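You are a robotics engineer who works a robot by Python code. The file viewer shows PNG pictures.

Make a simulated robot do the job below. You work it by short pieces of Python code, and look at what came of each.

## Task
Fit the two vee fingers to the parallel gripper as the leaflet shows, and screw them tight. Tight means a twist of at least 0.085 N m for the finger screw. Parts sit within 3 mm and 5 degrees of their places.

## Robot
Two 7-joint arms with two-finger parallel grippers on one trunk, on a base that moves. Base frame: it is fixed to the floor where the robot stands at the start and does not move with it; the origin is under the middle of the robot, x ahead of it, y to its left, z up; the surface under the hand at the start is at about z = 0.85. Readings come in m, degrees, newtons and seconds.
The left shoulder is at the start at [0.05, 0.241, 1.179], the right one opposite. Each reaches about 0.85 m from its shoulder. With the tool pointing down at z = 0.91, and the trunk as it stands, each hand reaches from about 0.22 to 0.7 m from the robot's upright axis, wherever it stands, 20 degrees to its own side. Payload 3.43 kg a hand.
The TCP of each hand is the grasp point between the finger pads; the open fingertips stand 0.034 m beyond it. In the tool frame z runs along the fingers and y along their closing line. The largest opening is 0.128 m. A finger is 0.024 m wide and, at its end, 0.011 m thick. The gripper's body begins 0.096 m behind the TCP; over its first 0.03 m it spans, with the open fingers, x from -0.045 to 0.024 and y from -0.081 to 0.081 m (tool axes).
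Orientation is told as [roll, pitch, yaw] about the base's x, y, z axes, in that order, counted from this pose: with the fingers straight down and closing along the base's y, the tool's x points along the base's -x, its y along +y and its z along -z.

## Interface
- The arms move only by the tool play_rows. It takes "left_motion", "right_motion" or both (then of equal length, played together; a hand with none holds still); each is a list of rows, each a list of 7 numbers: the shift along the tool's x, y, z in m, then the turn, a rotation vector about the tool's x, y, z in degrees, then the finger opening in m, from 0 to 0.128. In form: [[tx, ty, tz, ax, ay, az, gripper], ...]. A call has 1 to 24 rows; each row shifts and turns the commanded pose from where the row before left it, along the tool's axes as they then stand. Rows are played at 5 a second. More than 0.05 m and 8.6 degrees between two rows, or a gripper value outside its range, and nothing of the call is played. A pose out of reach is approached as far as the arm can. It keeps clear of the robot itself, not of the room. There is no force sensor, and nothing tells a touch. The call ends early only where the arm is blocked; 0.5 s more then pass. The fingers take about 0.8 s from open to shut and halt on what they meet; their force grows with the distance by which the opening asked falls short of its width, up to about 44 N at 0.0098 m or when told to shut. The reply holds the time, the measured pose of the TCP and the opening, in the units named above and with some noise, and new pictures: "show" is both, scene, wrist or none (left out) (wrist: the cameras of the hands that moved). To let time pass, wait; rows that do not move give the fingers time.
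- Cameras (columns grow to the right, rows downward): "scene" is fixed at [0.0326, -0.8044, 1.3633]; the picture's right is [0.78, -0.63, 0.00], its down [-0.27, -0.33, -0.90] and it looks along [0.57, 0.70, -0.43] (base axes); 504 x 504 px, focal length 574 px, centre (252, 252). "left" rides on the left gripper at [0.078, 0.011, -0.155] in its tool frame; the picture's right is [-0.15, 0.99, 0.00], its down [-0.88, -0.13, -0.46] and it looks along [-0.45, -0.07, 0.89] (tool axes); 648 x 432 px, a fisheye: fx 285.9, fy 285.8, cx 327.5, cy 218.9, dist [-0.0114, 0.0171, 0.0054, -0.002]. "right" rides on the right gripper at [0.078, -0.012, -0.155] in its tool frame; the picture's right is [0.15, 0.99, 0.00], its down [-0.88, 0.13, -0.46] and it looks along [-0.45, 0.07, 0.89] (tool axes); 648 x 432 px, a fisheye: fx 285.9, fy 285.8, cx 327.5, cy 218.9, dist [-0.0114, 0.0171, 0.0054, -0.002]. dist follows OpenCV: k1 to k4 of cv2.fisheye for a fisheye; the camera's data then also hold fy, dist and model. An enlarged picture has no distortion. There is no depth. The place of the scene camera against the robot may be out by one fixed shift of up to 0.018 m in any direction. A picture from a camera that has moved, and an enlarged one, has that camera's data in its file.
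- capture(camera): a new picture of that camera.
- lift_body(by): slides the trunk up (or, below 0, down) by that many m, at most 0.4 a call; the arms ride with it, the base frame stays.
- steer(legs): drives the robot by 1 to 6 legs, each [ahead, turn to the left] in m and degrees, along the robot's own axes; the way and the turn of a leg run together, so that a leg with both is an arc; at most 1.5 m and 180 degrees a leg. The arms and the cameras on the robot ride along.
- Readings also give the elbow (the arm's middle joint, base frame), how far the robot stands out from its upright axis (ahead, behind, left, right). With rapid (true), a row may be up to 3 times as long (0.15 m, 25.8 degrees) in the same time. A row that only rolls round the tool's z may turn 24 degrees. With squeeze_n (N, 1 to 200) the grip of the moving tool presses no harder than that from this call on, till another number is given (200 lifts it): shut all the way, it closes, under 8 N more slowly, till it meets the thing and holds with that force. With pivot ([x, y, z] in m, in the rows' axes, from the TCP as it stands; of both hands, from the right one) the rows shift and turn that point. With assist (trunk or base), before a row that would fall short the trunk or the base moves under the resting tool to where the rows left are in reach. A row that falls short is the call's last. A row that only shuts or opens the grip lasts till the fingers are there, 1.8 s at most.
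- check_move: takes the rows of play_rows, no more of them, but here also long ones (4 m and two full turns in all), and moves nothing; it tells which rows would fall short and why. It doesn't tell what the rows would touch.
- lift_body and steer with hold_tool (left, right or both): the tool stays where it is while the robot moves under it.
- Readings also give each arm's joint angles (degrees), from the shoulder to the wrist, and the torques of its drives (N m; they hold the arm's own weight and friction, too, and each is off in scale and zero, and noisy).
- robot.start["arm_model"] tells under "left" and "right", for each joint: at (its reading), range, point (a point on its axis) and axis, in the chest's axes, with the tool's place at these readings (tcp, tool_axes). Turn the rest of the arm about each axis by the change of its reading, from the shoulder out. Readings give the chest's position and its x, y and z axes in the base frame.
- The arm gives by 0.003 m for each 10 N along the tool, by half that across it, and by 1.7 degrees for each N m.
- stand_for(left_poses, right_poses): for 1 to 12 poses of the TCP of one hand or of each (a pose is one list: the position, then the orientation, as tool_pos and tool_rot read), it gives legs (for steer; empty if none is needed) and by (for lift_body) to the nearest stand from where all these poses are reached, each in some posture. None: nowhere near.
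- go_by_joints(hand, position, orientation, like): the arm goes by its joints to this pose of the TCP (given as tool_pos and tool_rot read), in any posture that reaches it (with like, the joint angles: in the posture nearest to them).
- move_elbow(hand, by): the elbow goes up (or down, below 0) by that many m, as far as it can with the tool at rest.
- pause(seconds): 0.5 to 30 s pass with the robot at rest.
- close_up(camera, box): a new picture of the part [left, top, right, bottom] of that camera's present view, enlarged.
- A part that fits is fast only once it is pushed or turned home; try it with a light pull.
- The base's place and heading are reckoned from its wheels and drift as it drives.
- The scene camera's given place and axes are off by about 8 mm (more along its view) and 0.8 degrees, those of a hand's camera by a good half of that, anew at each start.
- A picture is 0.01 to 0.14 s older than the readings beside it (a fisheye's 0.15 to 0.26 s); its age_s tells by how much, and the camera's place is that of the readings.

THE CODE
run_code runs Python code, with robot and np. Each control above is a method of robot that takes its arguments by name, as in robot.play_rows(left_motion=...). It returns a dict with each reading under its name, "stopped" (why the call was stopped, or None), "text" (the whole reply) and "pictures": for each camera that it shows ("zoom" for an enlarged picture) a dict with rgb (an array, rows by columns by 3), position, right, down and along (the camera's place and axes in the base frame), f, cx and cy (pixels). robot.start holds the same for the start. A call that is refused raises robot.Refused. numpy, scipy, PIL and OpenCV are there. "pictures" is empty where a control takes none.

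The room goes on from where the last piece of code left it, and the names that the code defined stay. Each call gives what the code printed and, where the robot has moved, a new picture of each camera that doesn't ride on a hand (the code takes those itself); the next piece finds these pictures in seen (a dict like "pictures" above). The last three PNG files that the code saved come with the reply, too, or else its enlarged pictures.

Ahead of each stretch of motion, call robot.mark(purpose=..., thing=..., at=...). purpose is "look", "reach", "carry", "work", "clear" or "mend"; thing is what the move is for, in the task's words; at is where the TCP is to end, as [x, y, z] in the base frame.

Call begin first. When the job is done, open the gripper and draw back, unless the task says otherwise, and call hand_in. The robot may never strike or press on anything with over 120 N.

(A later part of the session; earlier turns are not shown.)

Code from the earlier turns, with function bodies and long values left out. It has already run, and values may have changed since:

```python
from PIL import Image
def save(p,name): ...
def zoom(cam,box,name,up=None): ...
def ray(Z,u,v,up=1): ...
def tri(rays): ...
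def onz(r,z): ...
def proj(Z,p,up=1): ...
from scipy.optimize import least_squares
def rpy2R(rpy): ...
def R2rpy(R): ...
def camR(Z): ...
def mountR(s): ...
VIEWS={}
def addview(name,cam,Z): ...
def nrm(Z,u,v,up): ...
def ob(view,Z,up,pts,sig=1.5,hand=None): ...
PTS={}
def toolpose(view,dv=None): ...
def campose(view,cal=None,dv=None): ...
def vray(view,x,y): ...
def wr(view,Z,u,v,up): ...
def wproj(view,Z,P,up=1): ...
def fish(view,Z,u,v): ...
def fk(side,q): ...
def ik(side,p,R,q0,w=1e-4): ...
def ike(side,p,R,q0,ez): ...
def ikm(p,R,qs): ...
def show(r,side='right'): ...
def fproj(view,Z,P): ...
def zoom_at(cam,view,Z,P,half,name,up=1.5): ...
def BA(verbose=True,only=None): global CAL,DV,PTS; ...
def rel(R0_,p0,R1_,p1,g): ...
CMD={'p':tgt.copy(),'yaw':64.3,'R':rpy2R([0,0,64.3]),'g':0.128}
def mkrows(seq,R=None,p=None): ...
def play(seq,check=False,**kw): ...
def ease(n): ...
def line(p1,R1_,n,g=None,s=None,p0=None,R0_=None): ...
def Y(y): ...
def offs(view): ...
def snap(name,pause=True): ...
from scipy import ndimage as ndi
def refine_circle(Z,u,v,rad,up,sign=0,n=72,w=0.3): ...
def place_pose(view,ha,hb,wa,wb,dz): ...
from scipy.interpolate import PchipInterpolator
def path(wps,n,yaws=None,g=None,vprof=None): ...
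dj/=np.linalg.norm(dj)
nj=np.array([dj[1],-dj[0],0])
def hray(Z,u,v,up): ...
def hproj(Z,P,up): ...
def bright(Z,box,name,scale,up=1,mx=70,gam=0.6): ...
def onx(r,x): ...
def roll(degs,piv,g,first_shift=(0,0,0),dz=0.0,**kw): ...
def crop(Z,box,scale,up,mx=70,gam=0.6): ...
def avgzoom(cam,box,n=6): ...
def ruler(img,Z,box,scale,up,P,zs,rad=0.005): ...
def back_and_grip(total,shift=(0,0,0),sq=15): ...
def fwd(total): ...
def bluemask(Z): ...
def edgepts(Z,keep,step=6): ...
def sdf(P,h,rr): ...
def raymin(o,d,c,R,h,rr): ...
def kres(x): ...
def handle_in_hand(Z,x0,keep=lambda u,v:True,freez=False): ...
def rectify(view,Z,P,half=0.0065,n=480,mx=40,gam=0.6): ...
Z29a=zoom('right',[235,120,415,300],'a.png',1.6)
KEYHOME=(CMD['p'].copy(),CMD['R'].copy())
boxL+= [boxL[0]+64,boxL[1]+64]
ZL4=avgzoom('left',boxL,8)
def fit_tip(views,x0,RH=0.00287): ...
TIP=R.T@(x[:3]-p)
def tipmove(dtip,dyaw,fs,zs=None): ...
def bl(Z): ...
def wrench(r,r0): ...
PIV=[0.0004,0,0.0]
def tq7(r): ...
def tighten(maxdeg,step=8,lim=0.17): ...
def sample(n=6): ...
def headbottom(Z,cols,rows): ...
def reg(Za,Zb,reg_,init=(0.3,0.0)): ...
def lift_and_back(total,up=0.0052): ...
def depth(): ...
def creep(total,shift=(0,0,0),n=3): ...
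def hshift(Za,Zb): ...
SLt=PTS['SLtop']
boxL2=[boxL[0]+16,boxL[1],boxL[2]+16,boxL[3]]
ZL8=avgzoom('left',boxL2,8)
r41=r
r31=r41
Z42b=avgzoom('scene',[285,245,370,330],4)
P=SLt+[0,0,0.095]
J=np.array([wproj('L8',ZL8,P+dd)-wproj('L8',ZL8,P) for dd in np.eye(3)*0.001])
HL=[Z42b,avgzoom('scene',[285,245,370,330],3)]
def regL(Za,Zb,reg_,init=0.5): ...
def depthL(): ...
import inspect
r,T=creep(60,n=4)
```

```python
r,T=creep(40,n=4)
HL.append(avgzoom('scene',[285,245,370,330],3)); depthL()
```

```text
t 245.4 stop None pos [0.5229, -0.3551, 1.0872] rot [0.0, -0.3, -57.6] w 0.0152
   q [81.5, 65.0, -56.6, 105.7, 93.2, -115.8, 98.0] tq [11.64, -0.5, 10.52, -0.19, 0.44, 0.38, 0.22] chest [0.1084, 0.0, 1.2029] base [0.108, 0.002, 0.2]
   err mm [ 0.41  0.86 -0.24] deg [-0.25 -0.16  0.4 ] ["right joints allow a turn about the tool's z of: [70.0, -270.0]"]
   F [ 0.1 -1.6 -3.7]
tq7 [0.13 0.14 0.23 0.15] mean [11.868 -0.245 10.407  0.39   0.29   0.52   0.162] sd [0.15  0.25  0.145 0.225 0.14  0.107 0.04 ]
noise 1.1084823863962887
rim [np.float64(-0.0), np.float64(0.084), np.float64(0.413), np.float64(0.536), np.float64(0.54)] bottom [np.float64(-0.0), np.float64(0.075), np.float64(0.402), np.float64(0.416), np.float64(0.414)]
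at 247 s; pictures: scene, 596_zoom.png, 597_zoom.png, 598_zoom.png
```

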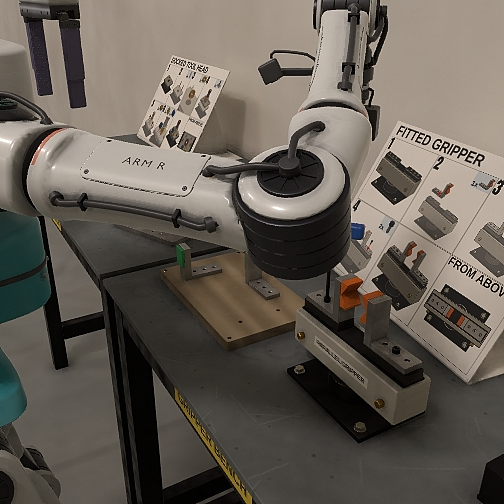

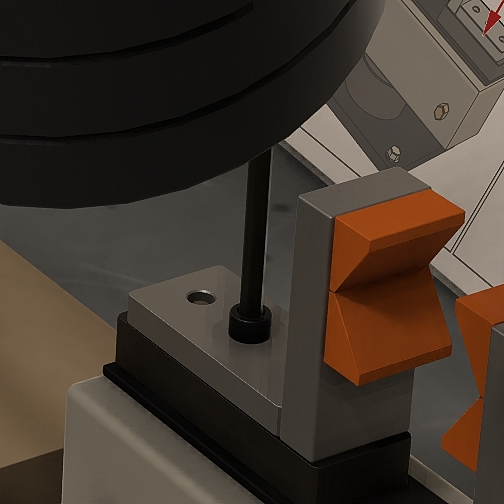

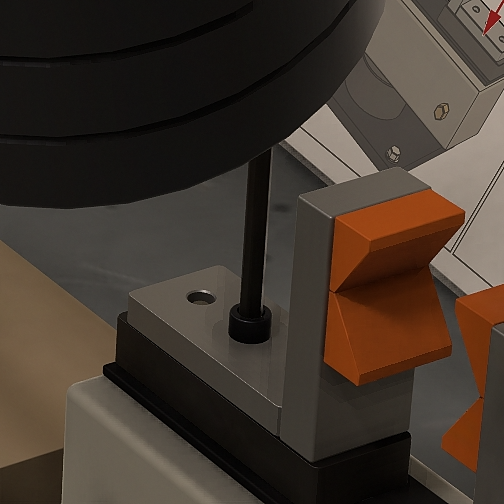

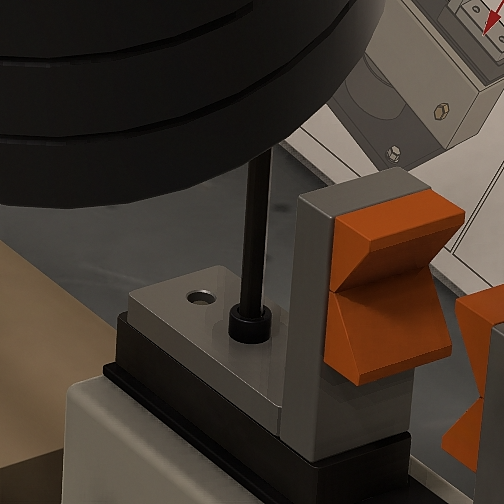

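```python
r,T=creep(10,n=6)
```

```text
t 248.8 stop None pos [0.5225, -0.3556, 1.087] rot [0.0, -0.2, -67.6] w 0.0152
   q [81.3, 65.0, -56.4, 105.4, 93.3, -115.8, 107.8] tq [10.47, 0.8, 8.82, 0.31, -0.09, 0.15, 0.28] chest [0.1083, 0.0003, 1.2029] base [0.1079, 0.002, 0.2]
   err mm [ 0.07  0.39 -0.44] deg [-0.19 -0.08  0.4 ] ["right joints allow a turn about the tool's z of: [60.0, -280.0]"]
   F [-0.4  0.1  1. ]
tq7 [0.22 0.22 0.25 0.23 0.21 0.17] mean [10.66   0.522  8.838  0.147 -0.035  0.075  0.217] sd [0.153 0.192 0.045 0.085 0.024 0.022 0.024]
at 252 s; pictures: scene
```

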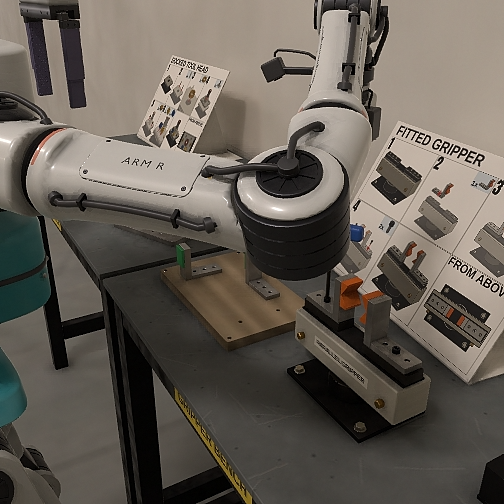

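```python
print(KEYHOME, TIP, PTS['keyhole'], boxL, boxL2, dj, nj)
c=robot.capture(camera='left')
from PIL import Image
Image.fromarray(c['pictures']['left']['rgb']).resize((1296,864)).save('left_now.png')
c=robot.capture(camera='right')
Image.fromarray(c['pictures']['right']['rgb']).resize((1296,864)).save('right_now.png')
```

```text
(array([ 0.5063, -0.6549,  0.983 ]), array([[ 0.1547,  0.988 ,  0.    ],
       [ 0.988 , -0.1547,  0.    ],
       [ 0.    ,  0.    , -1.    ]])) [ 0.0004 -0.0001  0.1283] [ 0.5058 -0.6538  0.899 ] [49, 220, 113, 284] [65, 220, 129, 284] [0.1592 0.9873 0.    ] [ 0.9873 -0.1592  0.    ]
at 252 s; pictures: left_now.png, right_now.png
```

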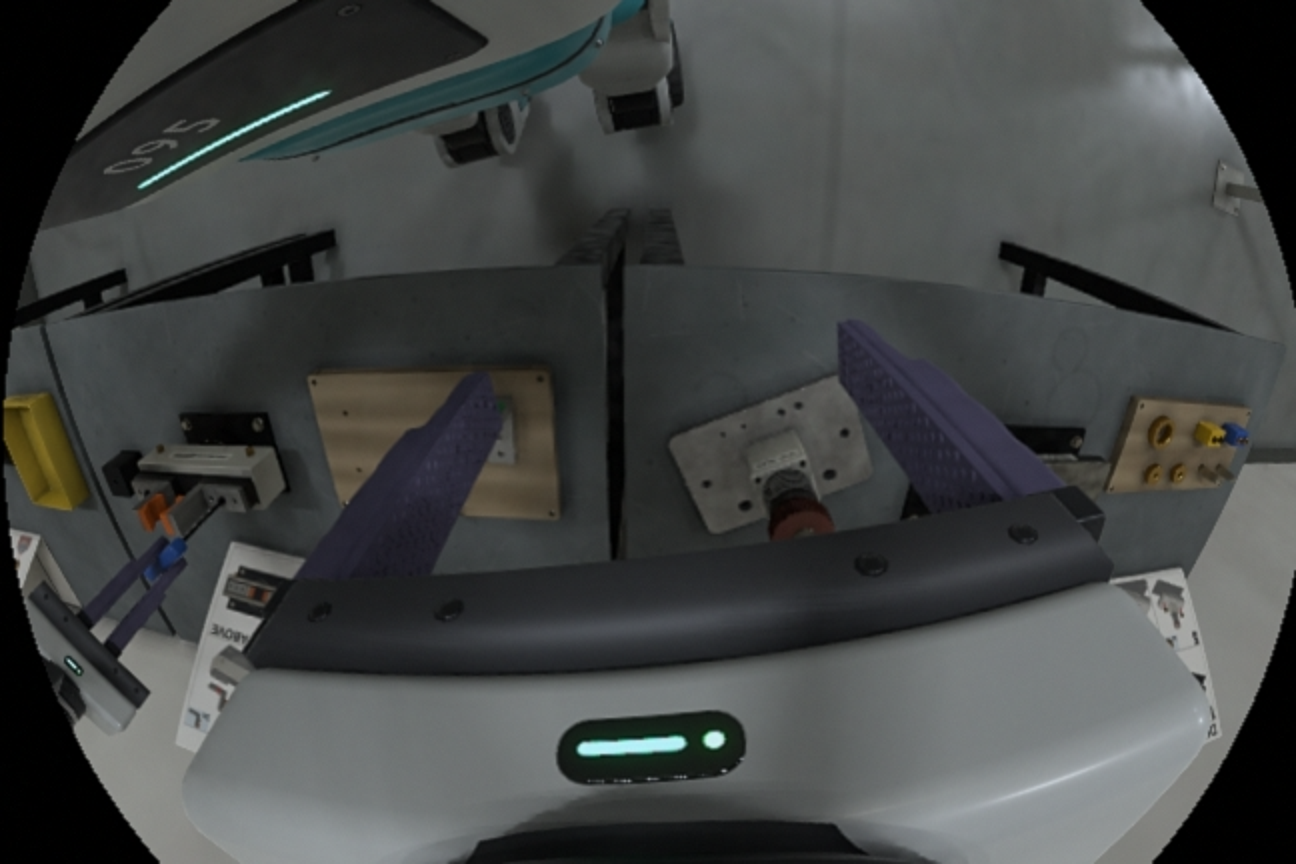

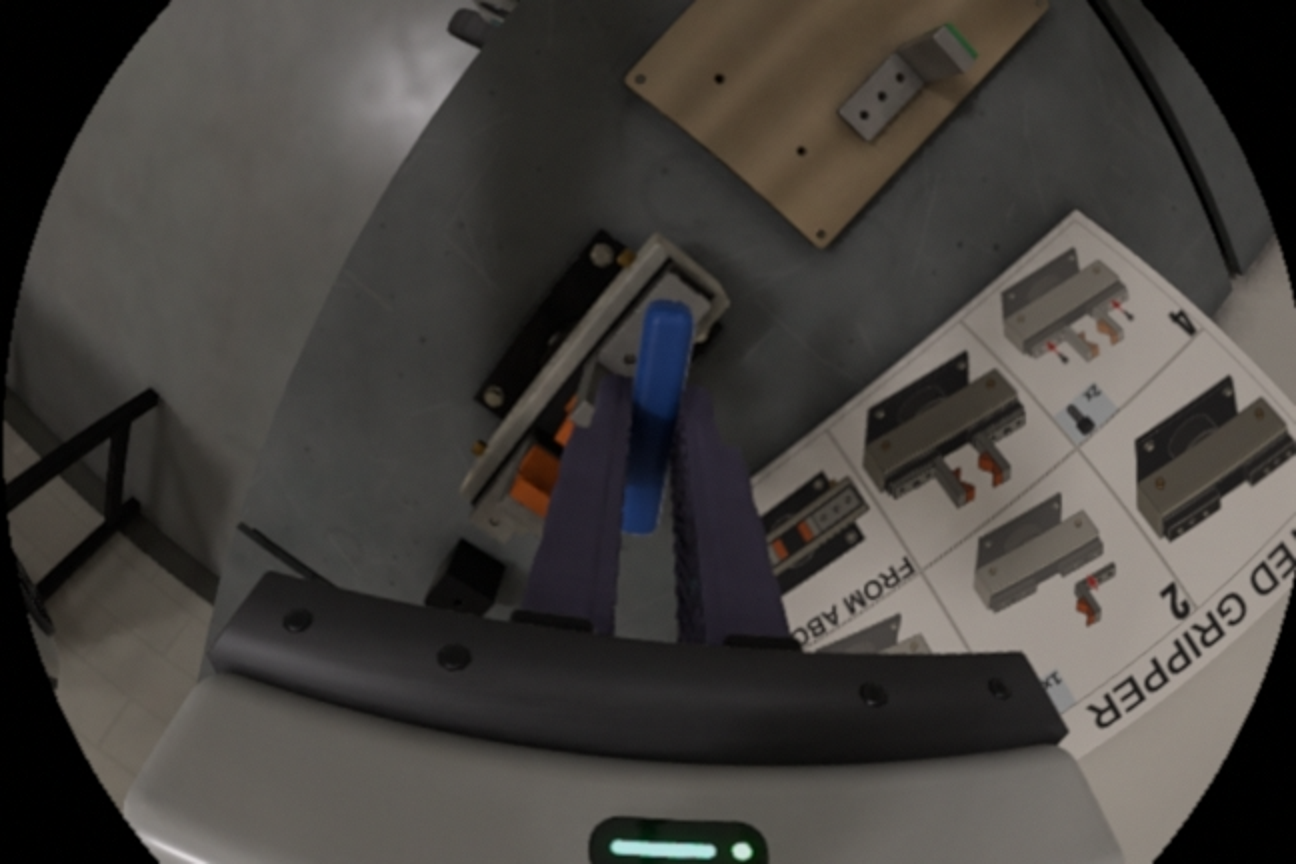

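```python
robot.mark(purpose='carry',thing='hex key',at=[0.5063,-0.6549,1.04])
tip0=CMD['p']+CMD['R']@TIP; print(tip0)
dz=0.9755-tip0[2]
seq=tipmove([0,0,dz],2.5,[0.5,1,1,1,1,1],zs=[0.0,0.08,0.3,0.6,0.87,1.0])
r=play(seq,check=True)
print(wrench(r,r31))
Z=zoom('scene',[285,245,370,330],'s.png')
```

```text
[ 0.5222 -0.3556  0.9592]
t 253.5 stop None pos [0.5248, -0.3575, 1.1] rot [0.5, 0.0, -66.1] w 0.0152
   q [86.0, 65.5, -59.9, 104.7, 95.2, -115.5, 106.0] tq [8.55, -0.53, 7.14, 0.53, 0.1, 0.17, 0.07] chest [0.1094, 0.0008, 1.2026] base [0.108, 0.002, 0.2]
   err mm [ 2.36 -1.52 -3.76] deg [ 0.2  -0.46 -0.6 ]
[-0.1 -0.5  6.5]
at 253 s; pictures: scene, s.png
```

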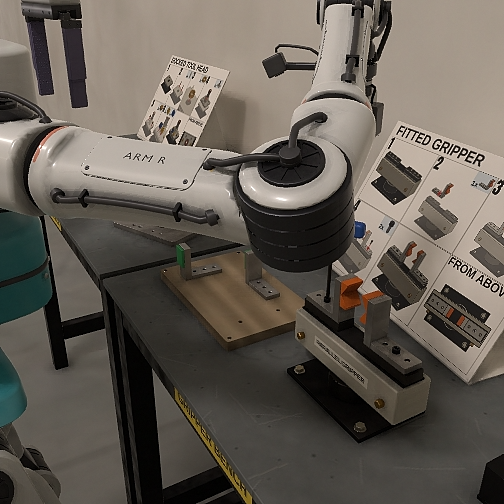

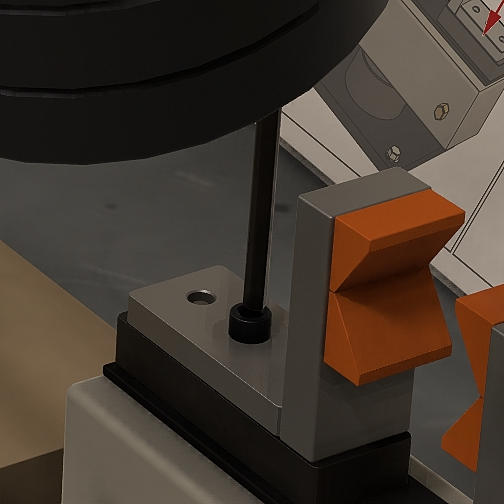

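```python
r=robot.pause(seconds=0.5); show(r); print(np.round((np.array(r['right_tool_pos'])-CMD['p'])*1000,2), wrench(r,r31))
Z=zoom('scene',[305,270,350,315],'s.png',2)
Z2=zoom('left',[70,225,130,285],'l.png',2)
c=robot.capture(camera='right')
Image.fromarray(c['pictures']['right']['rgb']).resize((1296,864)).save('right_now.png')
```

```text
t 254.0 stop None pos [0.5237, -0.3562, 1.103] rot [0.3, 0.0, -65.8] w 0.0152
   q [86.5, 65.0, -59.9, 104.3, 95.5, -116.3, 106.2] tq [10.26, -0.31, 8.55, 0.3, -0.01, 0.03, 0.04] chest [0.107, 0.0005, 1.2033] base [0.108, 0.002, 0.2]
[ 1.26 -0.22 -0.76] [-0.   0.   1.6]
at 254 s; pictures: scene, s.png, l.png, right_now.png
```

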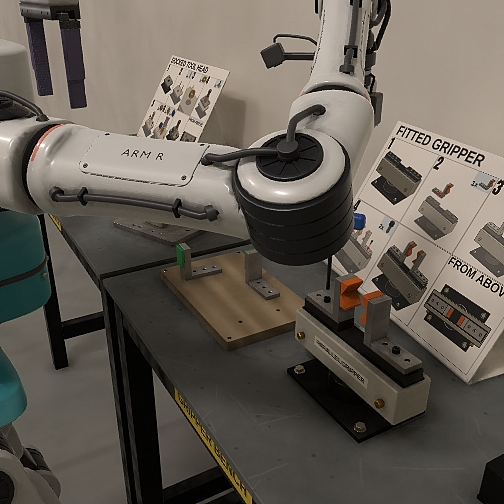

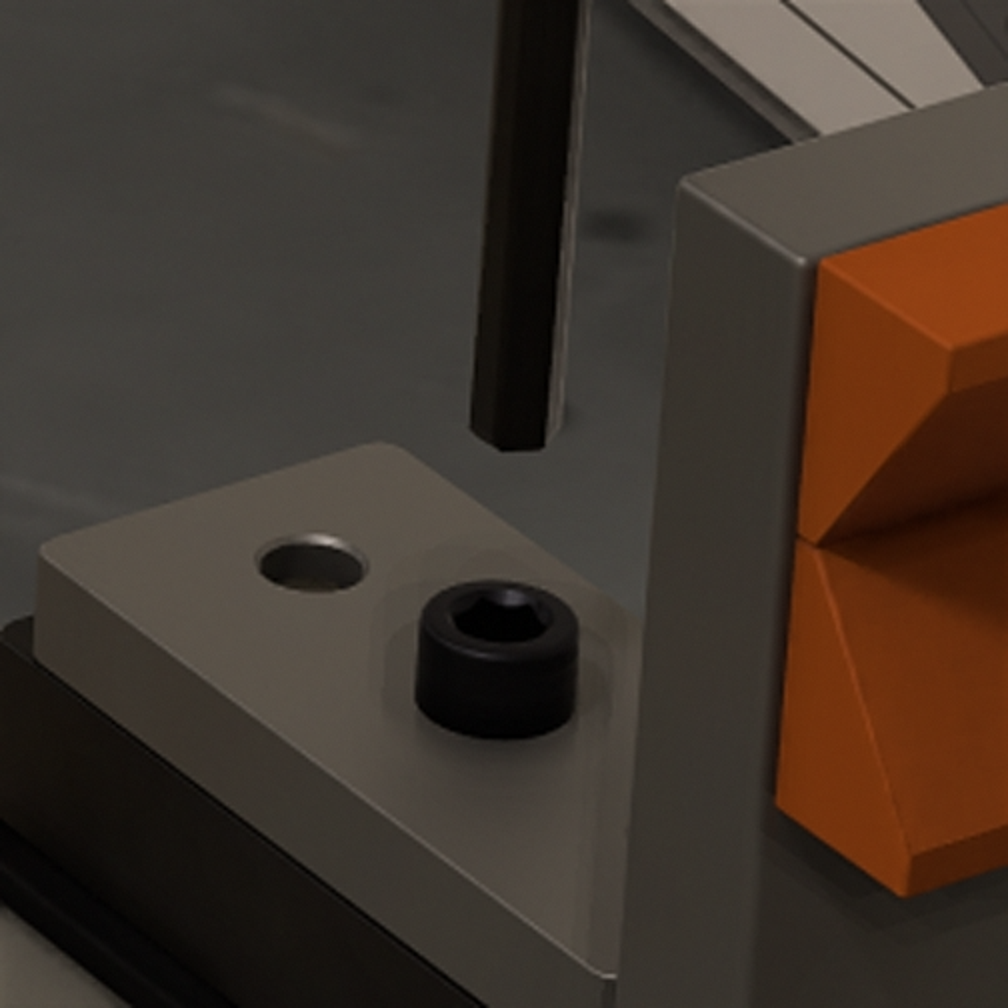

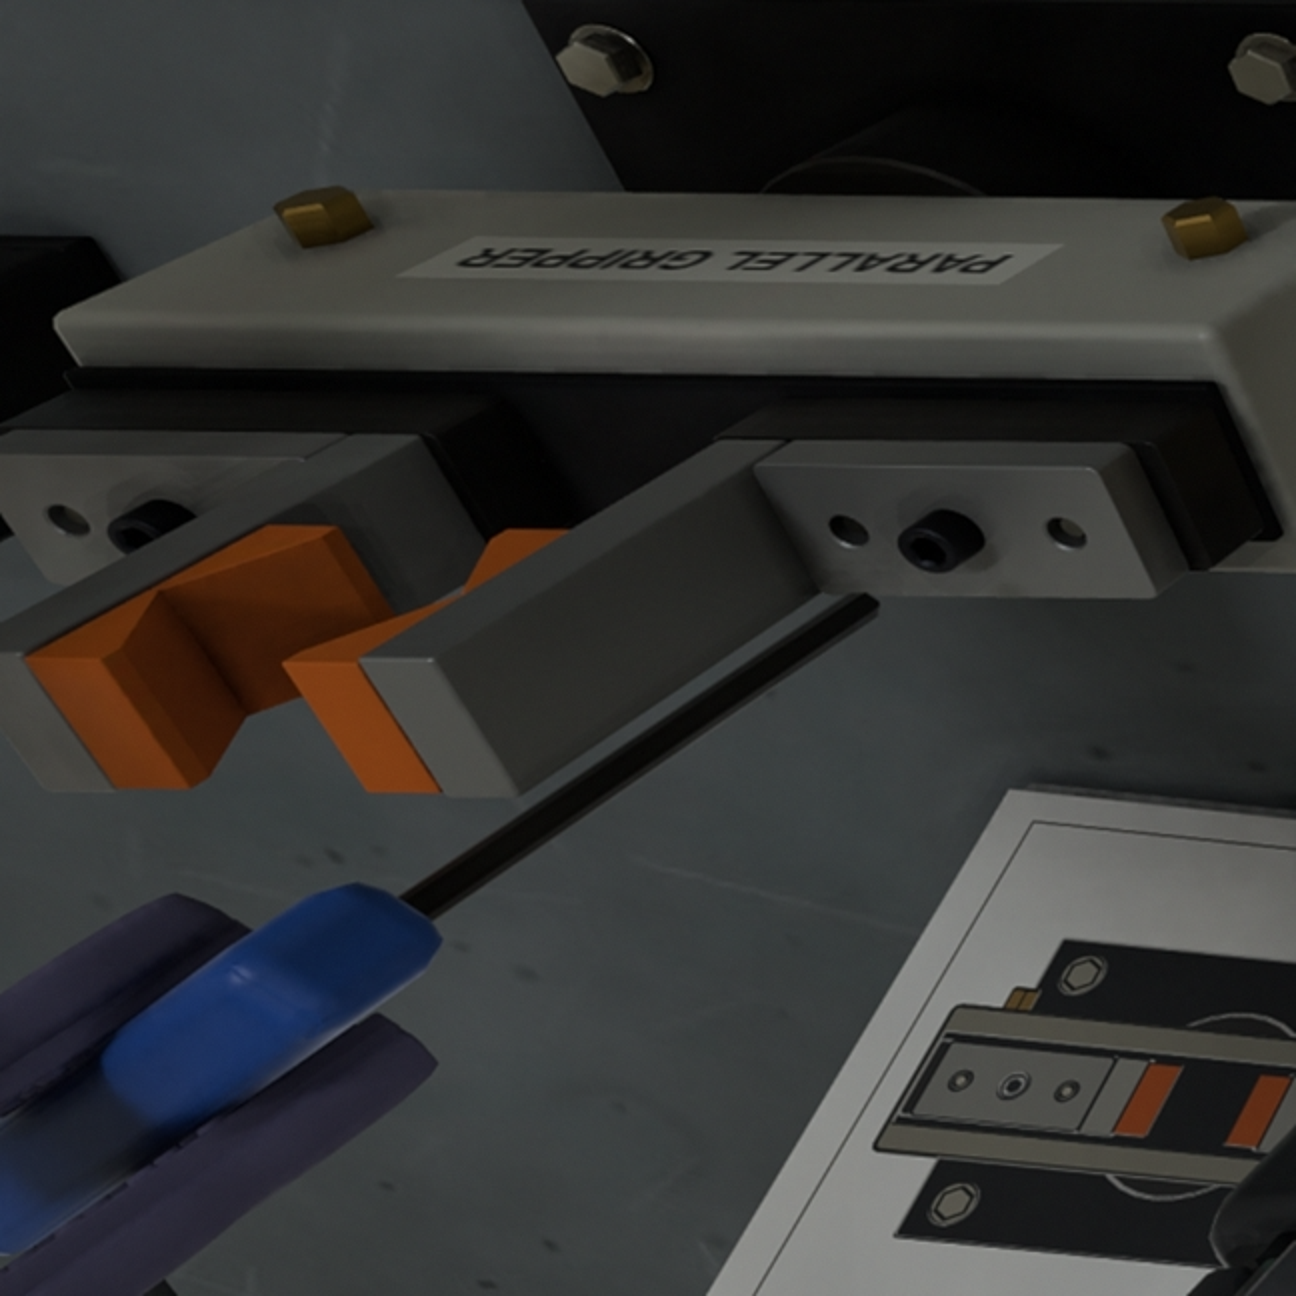

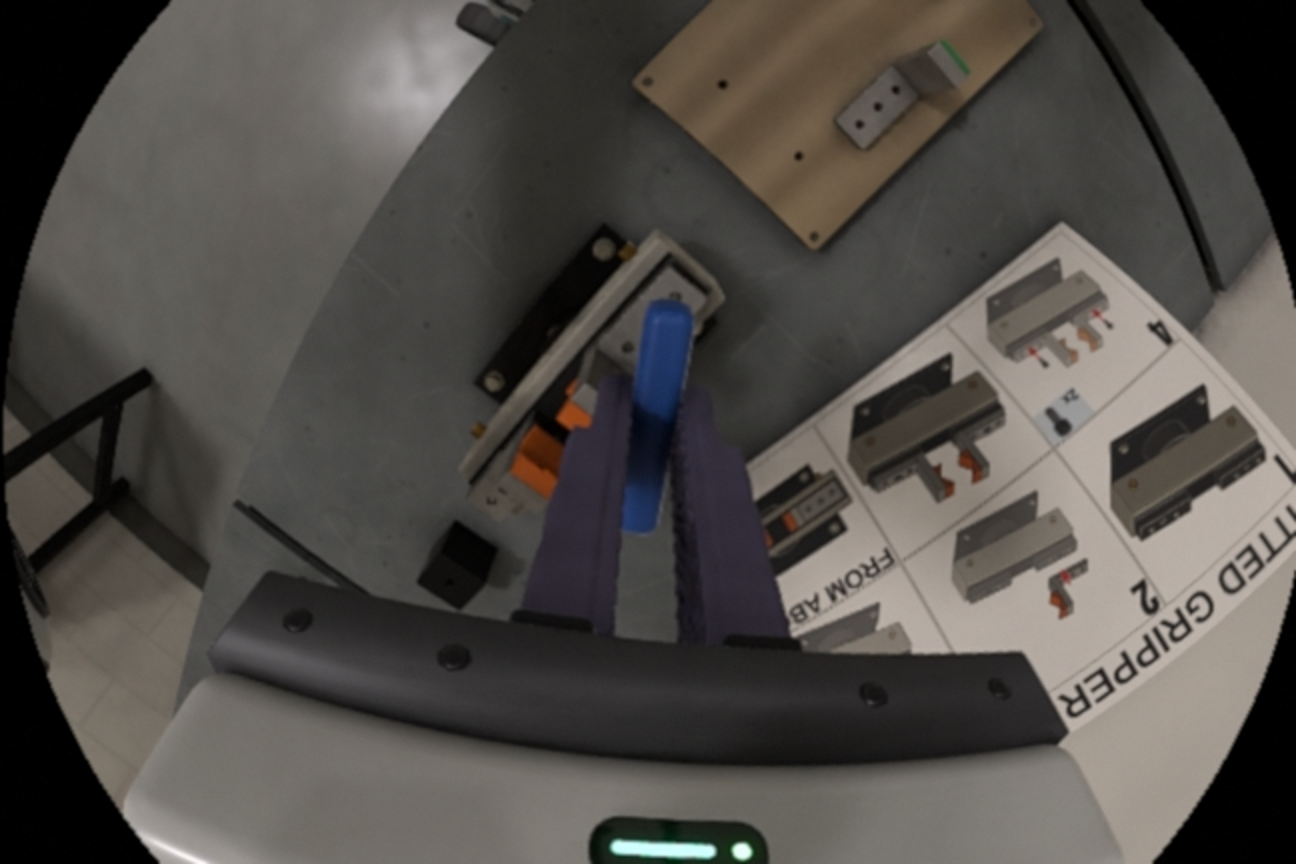

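```python
snap('v60',pause=False) if False else None
Zc=robot.capture(camera='right')['pictures']['right']; addview('v60','right',Zc)
Z60=zoom('right',[200,255,260,315],'h.png',1.5)
print(wproj('v60',Z60,PTS['keyhole'],1.5))
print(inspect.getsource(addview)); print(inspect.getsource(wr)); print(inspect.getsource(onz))
Image.fromarray(Z29a['rgb']).save('z29a.png')
Image.fromarray(ZL4['rgb']).save('zl4.png')
```

```text
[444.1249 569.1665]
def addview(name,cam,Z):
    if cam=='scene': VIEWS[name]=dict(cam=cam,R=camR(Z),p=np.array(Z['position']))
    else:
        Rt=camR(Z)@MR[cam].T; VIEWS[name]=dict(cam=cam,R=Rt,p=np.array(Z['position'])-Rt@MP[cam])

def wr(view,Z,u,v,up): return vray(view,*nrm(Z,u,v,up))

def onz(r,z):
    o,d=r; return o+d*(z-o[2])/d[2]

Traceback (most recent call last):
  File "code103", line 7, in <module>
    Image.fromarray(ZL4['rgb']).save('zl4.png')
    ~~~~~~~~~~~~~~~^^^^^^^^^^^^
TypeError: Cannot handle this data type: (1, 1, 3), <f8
at 254 s; pictures: h.png, z29a.png
```

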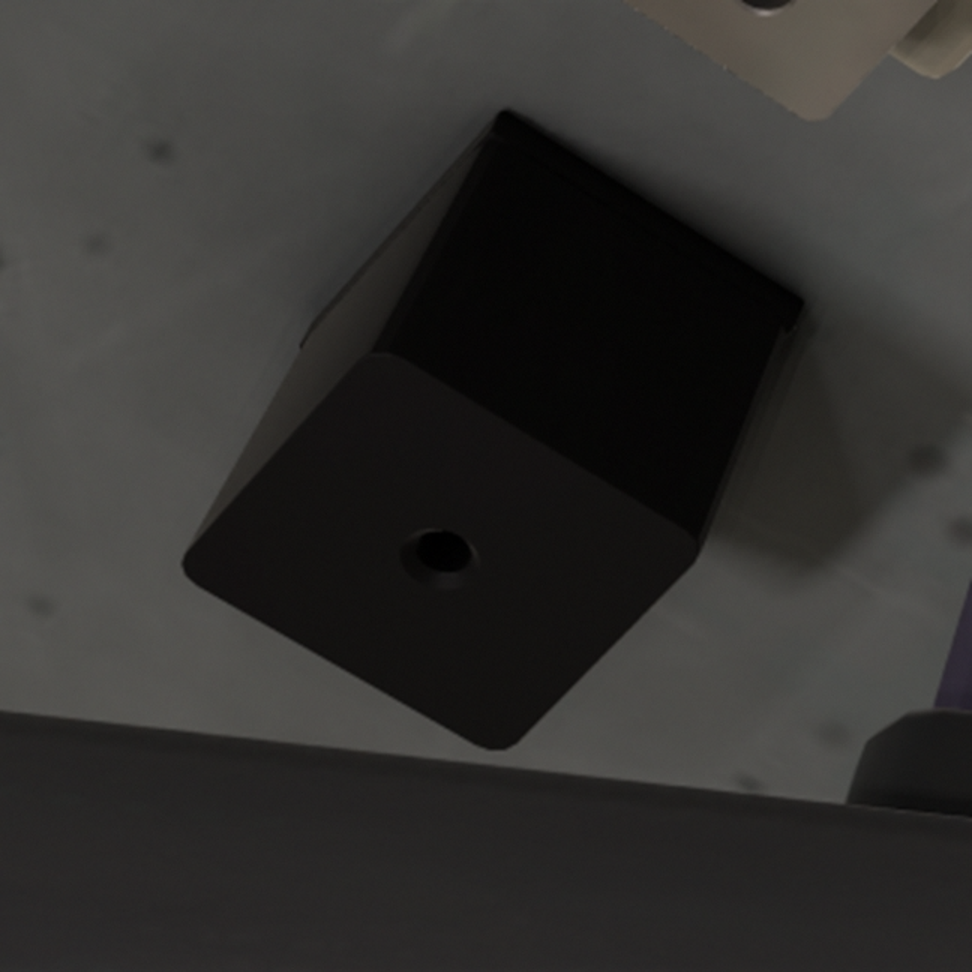

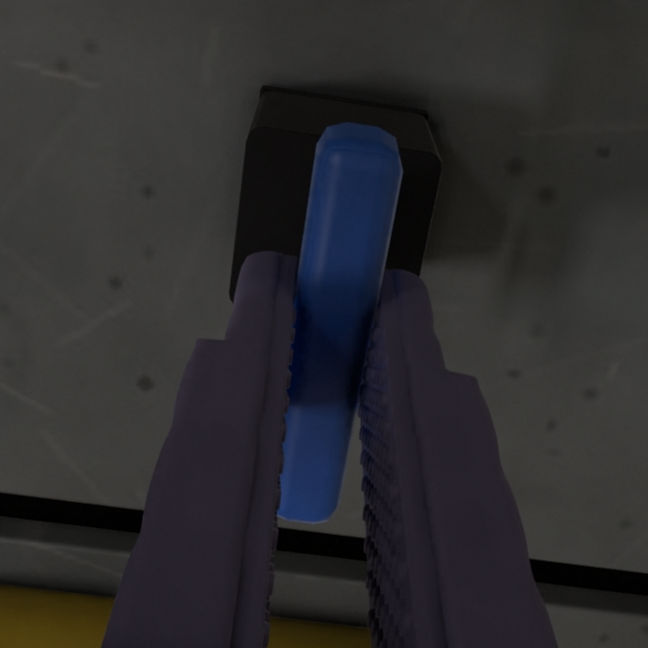

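```python
print(onz(wr('v60',Z60,441,558,1.5),0.899))
S=CMD['p']+CMD['R']@TIP
Hh=KEYHOME[0]+KEYHOME[1]@TIP; print(S,Hh)
W=[S,S-0.024*nj-0.006*dj,S-0.036*nj-0.04*dj,S-0.036*nj-0.11*dj-[0,0,0.001],S-0.022*nj-0.19*dj-[0,0,0.004],np.r_[Hh[:2],0]+0.035*dj-0.001*nj+[0,0,0.945],np.r_[Hh[:2],0.910]]
W=np.array(W); L=np.r_[0,np.cumsum(np.linalg.norm(np.diff(W,axis=0),axis=1))]; f=PchipInterpolator(L,W)
n=20; i=np.arange(n); v=np.minimum(1,np.minimum((i+0.5)/6,(n-i-0.5)/6.0)); s=np.cumsum(v)/v.sum()
y0=R2rpy(CMD['R'])[2]; y1=R2rpy(KEYHOME[1])[2]; print(y0,y1)
seq=[]
for si in s:
    R=Y(y0+(y1-y0)*si); seq.append((f(si*L[-1])-R@TIP,R,0.0))
for p,R,g in seq:
    t=p+R@TIP-S; print(np.round([t@dj*1000,t@nj*1000,(p+R@TIP)[2]*1000],1))
print(robot.check_move(right_motion=mkrows(seq))['text'][:600])
```

```text
[ 0.5047 -0.6523  0.899 ]
[ 0.5222 -0.3556  0.9755] [ 0.5063 -0.6544  0.8547]
-65.4999999999999 -98.9
[ -0.4  -2.5 975.5]
[ -1.9  -9.7 975.5]
[ -4.5 -19.8 975.5]
[-11.  -28.9 975.5]
[-31.5 -34.9 975.5]
[-54.9 -37.4 975.4]
[-80.5 -38.3 975.1]
[-106.1  -36.6  974.6]
[-131.4  -32.5  974. ]
[-156.9  -28.1  973.2]
[-181.6  -23.6  972. ]
[-204.1  -16.1  969.7]
[-224.2    1.   964. ]
[-242.9   19.8  955.6]
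[-260.    30.3  946.4]
[-274.    32.6  936.5]
[-284.5   33.3  925.8]
[-291.7   32.9  917.2]
[-296.1   32.2  911.8]
[-297.5   31.9  910. ]
every row is in reach
at 254 s; pictures: scene
```

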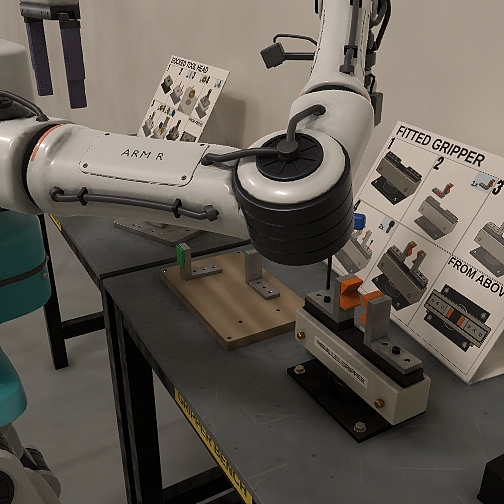

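```python
robot.mark(purpose='carry',thing='hex key',at=[float(x) for x in KEYHOME[0]])
r=play(seq)
Zc=snap('v61')
Z61=zoom('right',[235,120,415,300],'r.png',1.5)
ZL61=avgzoom('left',[40,215,90,265],4)
Image.fromarray(np.clip(ZL61['rgb']*3,0,255).astype(np.uint8)).resize((1296,1296),Image.BICUBIC).save('l.png')
ZS61=avgzoom('scene',[424,400,504,480],3)
Image.fromarray(np.clip(ZS61['rgb']*2,0,255).astype(np.uint8)).resize((1008,1008),Image.BICUBIC).save('s.png')
```

```text
t 258.3 stop None pos [0.5088, -0.6524, 1.0388] rot [-0.2, -0.1, -99.0] w 0.0152
   q [77.3, 77.7, -57.6, 61.1, 77.5, -106.3, 79.9] tq [8.85, 2.31, 8.0, 2.04, 0.06, 0.0, 0.09] chest [0.1073, 0.0004, 1.2032] base [0.108, 0.002, 0.2]
   err mm [2.46 2.48 0.54] deg [-0.07  0.21 -0.1 ]
v61 [ 0.5069 -0.6522  1.0383] [ -0.19  -0.06 -99.02] vs cmd mm [0.56 2.66 0.08] [-0.03  0.2  -0.12]
noise 1.0813595703114476
noise 1.1096977308149667
at 259 s; pictures: scene, r.png, l.png, s.png
```

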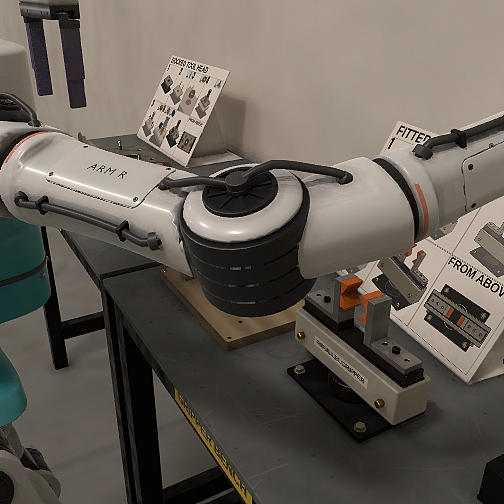

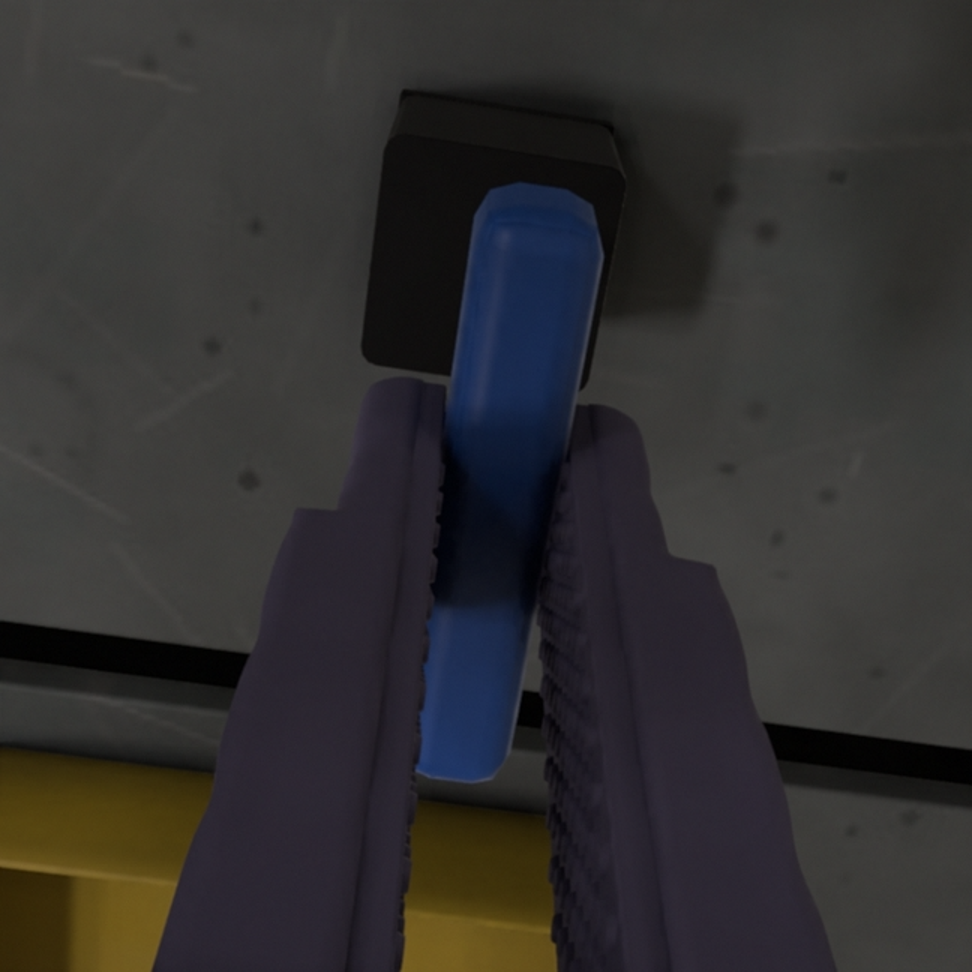

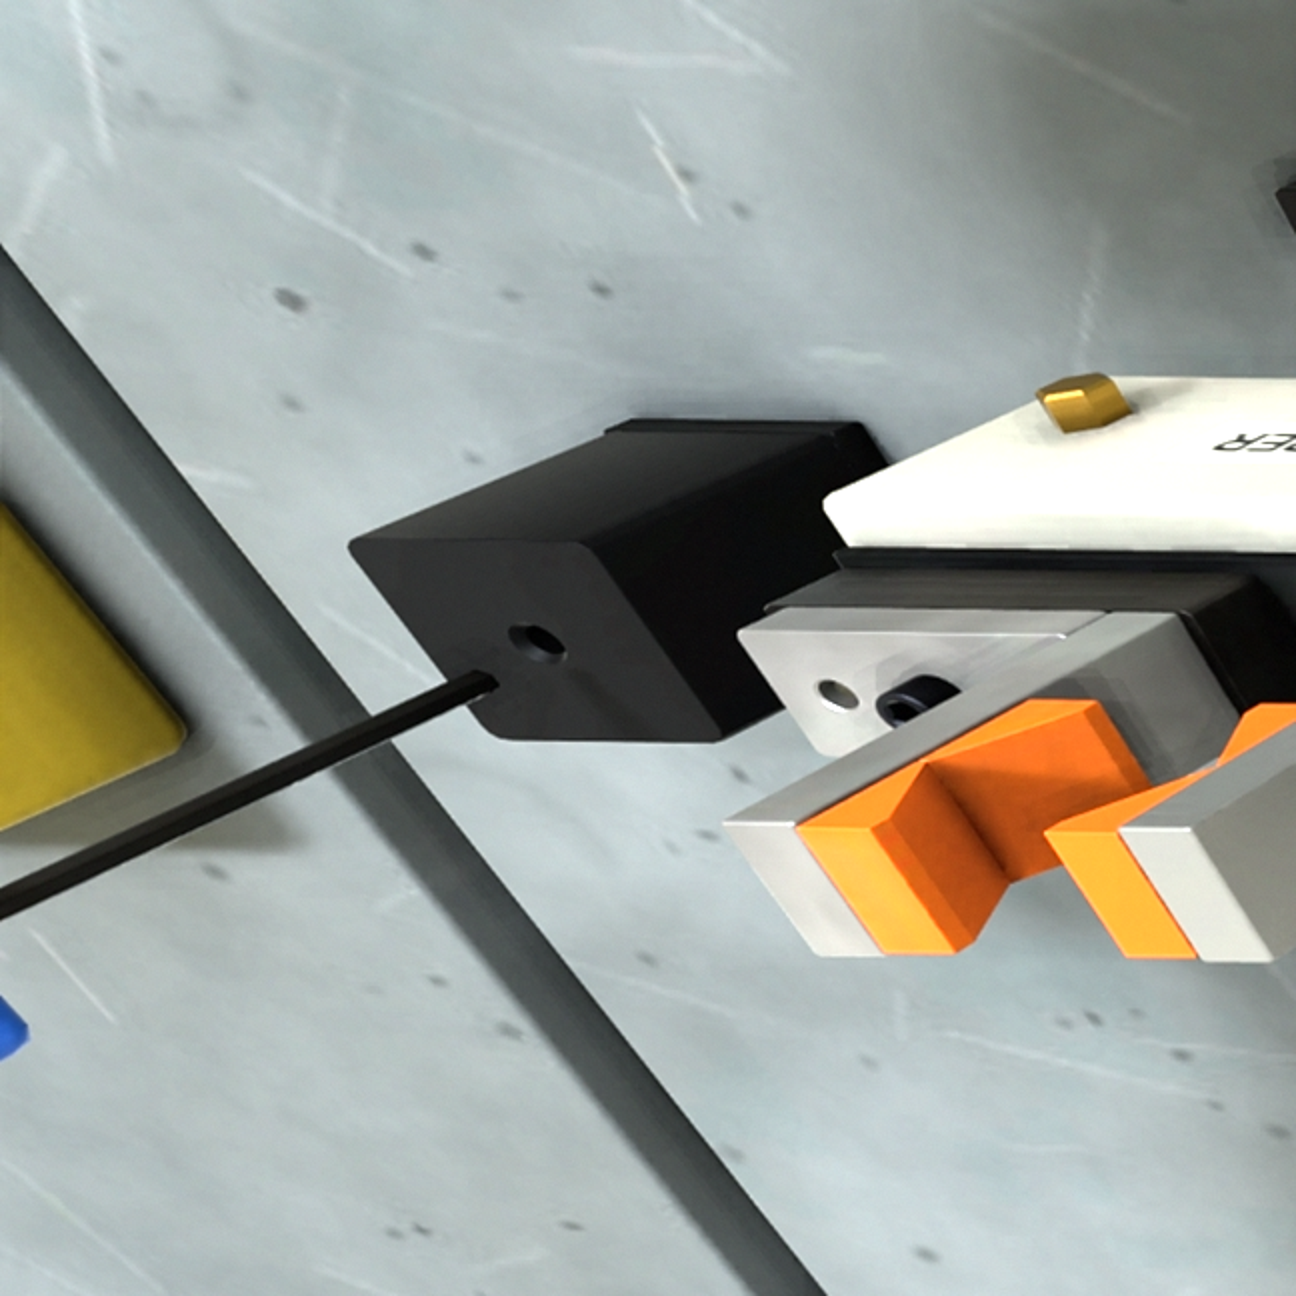

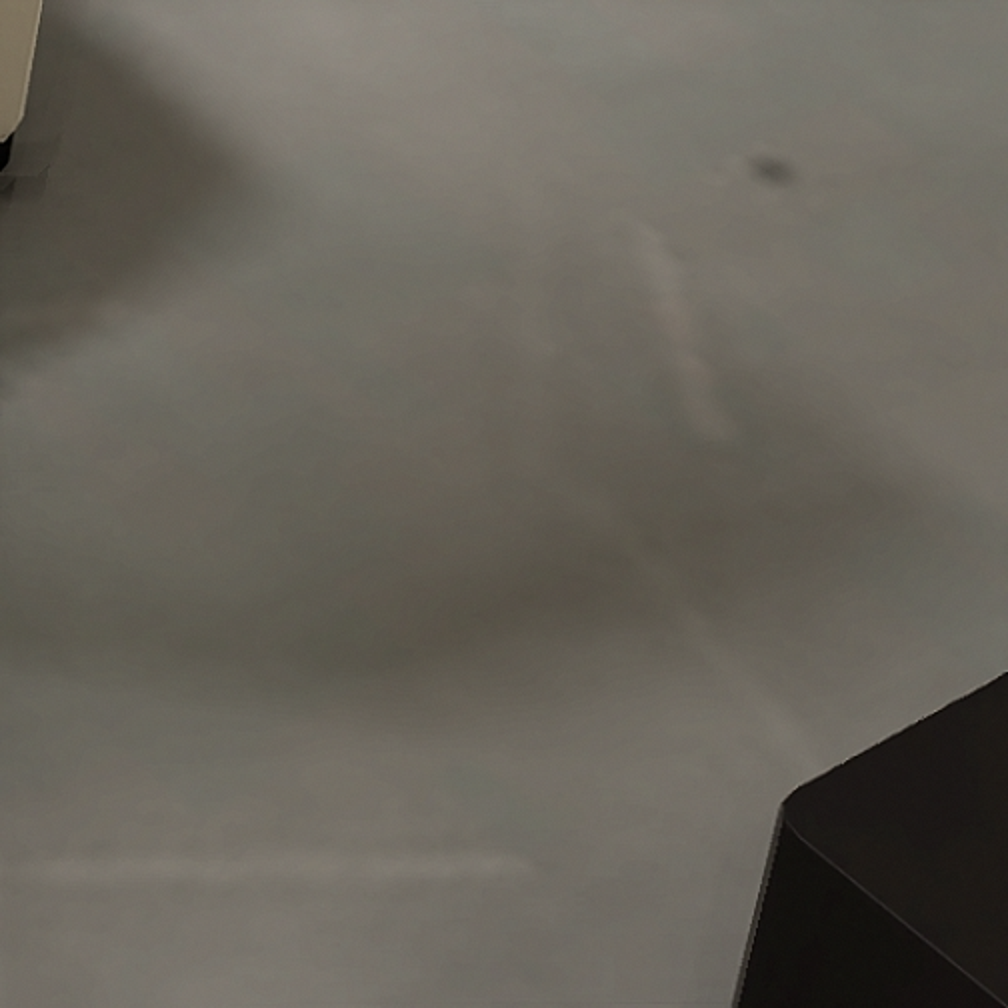

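```python
def l2(a,b): return np.cross(np.r_[a,1],np.r_[b,1])
def ix(l,m): p=np.cross(l,m); return p[:2]/p[2]
top=l2((400,134),(612,164)); left=l2((383,152),(362,345)); right=l2((627,185),(587,378)); bot=l2((375,364.5),(445,375))
C=[ix(top,left),ix(top,right),ix(bot,right),ix(bot,left)]; print(np.round(C,1))
V=VIEWS['v61']; tip=V['p']+V['R']@TIP; print('tip',tip)
for z in (0.897,0.899,0.901):
    P=np.array([onz(wr('v61',Z61,c[0],c[1],1.5),z) for c in C]); print(z,P.mean(0),np.round(np.linalg.norm(P-np.roll(P,1,0),axis=1)*1000,1),'hole-tip',np.round((P.mean(0)-tip)*1000,2))
addview('l61','left',ZL61)
rh=wr('l61',ZL61,538,643,2); rt=wr('l61',ZL61,489,679,2)
Hh_=onz(rh,0.899); print('hole L',Hh_)
for dz in (0.009,0.010,0.011,0.012,0.013):
    print(dz,np.round((Hh_-onz(rt,0.899+dz))*1000,2))
print(rh[1])
```

```text
[[385.2 131.9]
 [630.8 166.7]
 [583.3 395.7]
 [360.1 362.3]]
tip [ 0.5064 -0.6518  0.9101]
0.897 [ 0.5054 -0.6539  0.897 ] [49.8 50.4 50.7 49.4] hole-tip [ -1.04  -2.11 -13.08]
0.899 [ 0.5054 -0.6534  0.899 ] [49.4 50.1 50.4 49.1] hole-tip [ -1.01  -1.52 -11.08]
0.901 [ 0.5054 -0.6528  0.901 ] [49.1 49.7 50.1 48.8] hole-tip [-0.99 -0.93 -9.08]
hole L [ 0.5056 -0.6509  0.899 ]
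0.009 [-2.53  0.99 -9.  ]
0.01 [ -2.08  -0.79 -10.  ]
0.011 [ -1.64  -2.58 -11.  ]
0.012 [ -1.19  -4.36 -12.  ]
0.013 [ -0.74  -6.14 -13.  ]
[ 0.2104 -0.8484 -0.4858]
at 259 s; pictures: none, as the robot has not moved
```

```python
seq=tipmove([-0.0015,-0.0012,-0.0075],0,list(ease(4)))
r=play(seq)
Zc=snap('v62')
Z62=zoom('right',[235,120,415,300],'r.png',1.5)
ZL62=avgzoom('left',[40,215,90,265],4)
Image.fromarray(np.clip(ZL62['rgb']*3,0,255).astype(np.uint8)).resize((1296,1296),Image.BICUBIC).crop((340,500,740,800)).resize((1200,900),Image.BICUBIC).save('l.png')
```

```text
t 260.0 stop None pos [0.5055, -0.6557, 1.0309] rot [-0.2, 0.0, -99.0] w 0.0152
   q [76.0, 78.3, -57.8, 61.1, 78.2, -104.9, 79.5] tq [9.3, 1.72, 8.52, 1.48, -0.05, -0.07, -0.04] chest [0.1071, 0.0004, 1.2032] base [0.108, 0.002, 0.2]
   err mm [0.66 0.38 0.14] deg [ 0.03  0.2  -0.1 ]
v62 [ 0.5066 -0.655   1.0295] [ -0.22  -0.04 -98.96] vs cmd mm [ 1.76  1.03 -1.26] [-0.    0.23 -0.06]
noise 1.7873242048279177
at 261 s; pictures: scene, r.png, l.png
```

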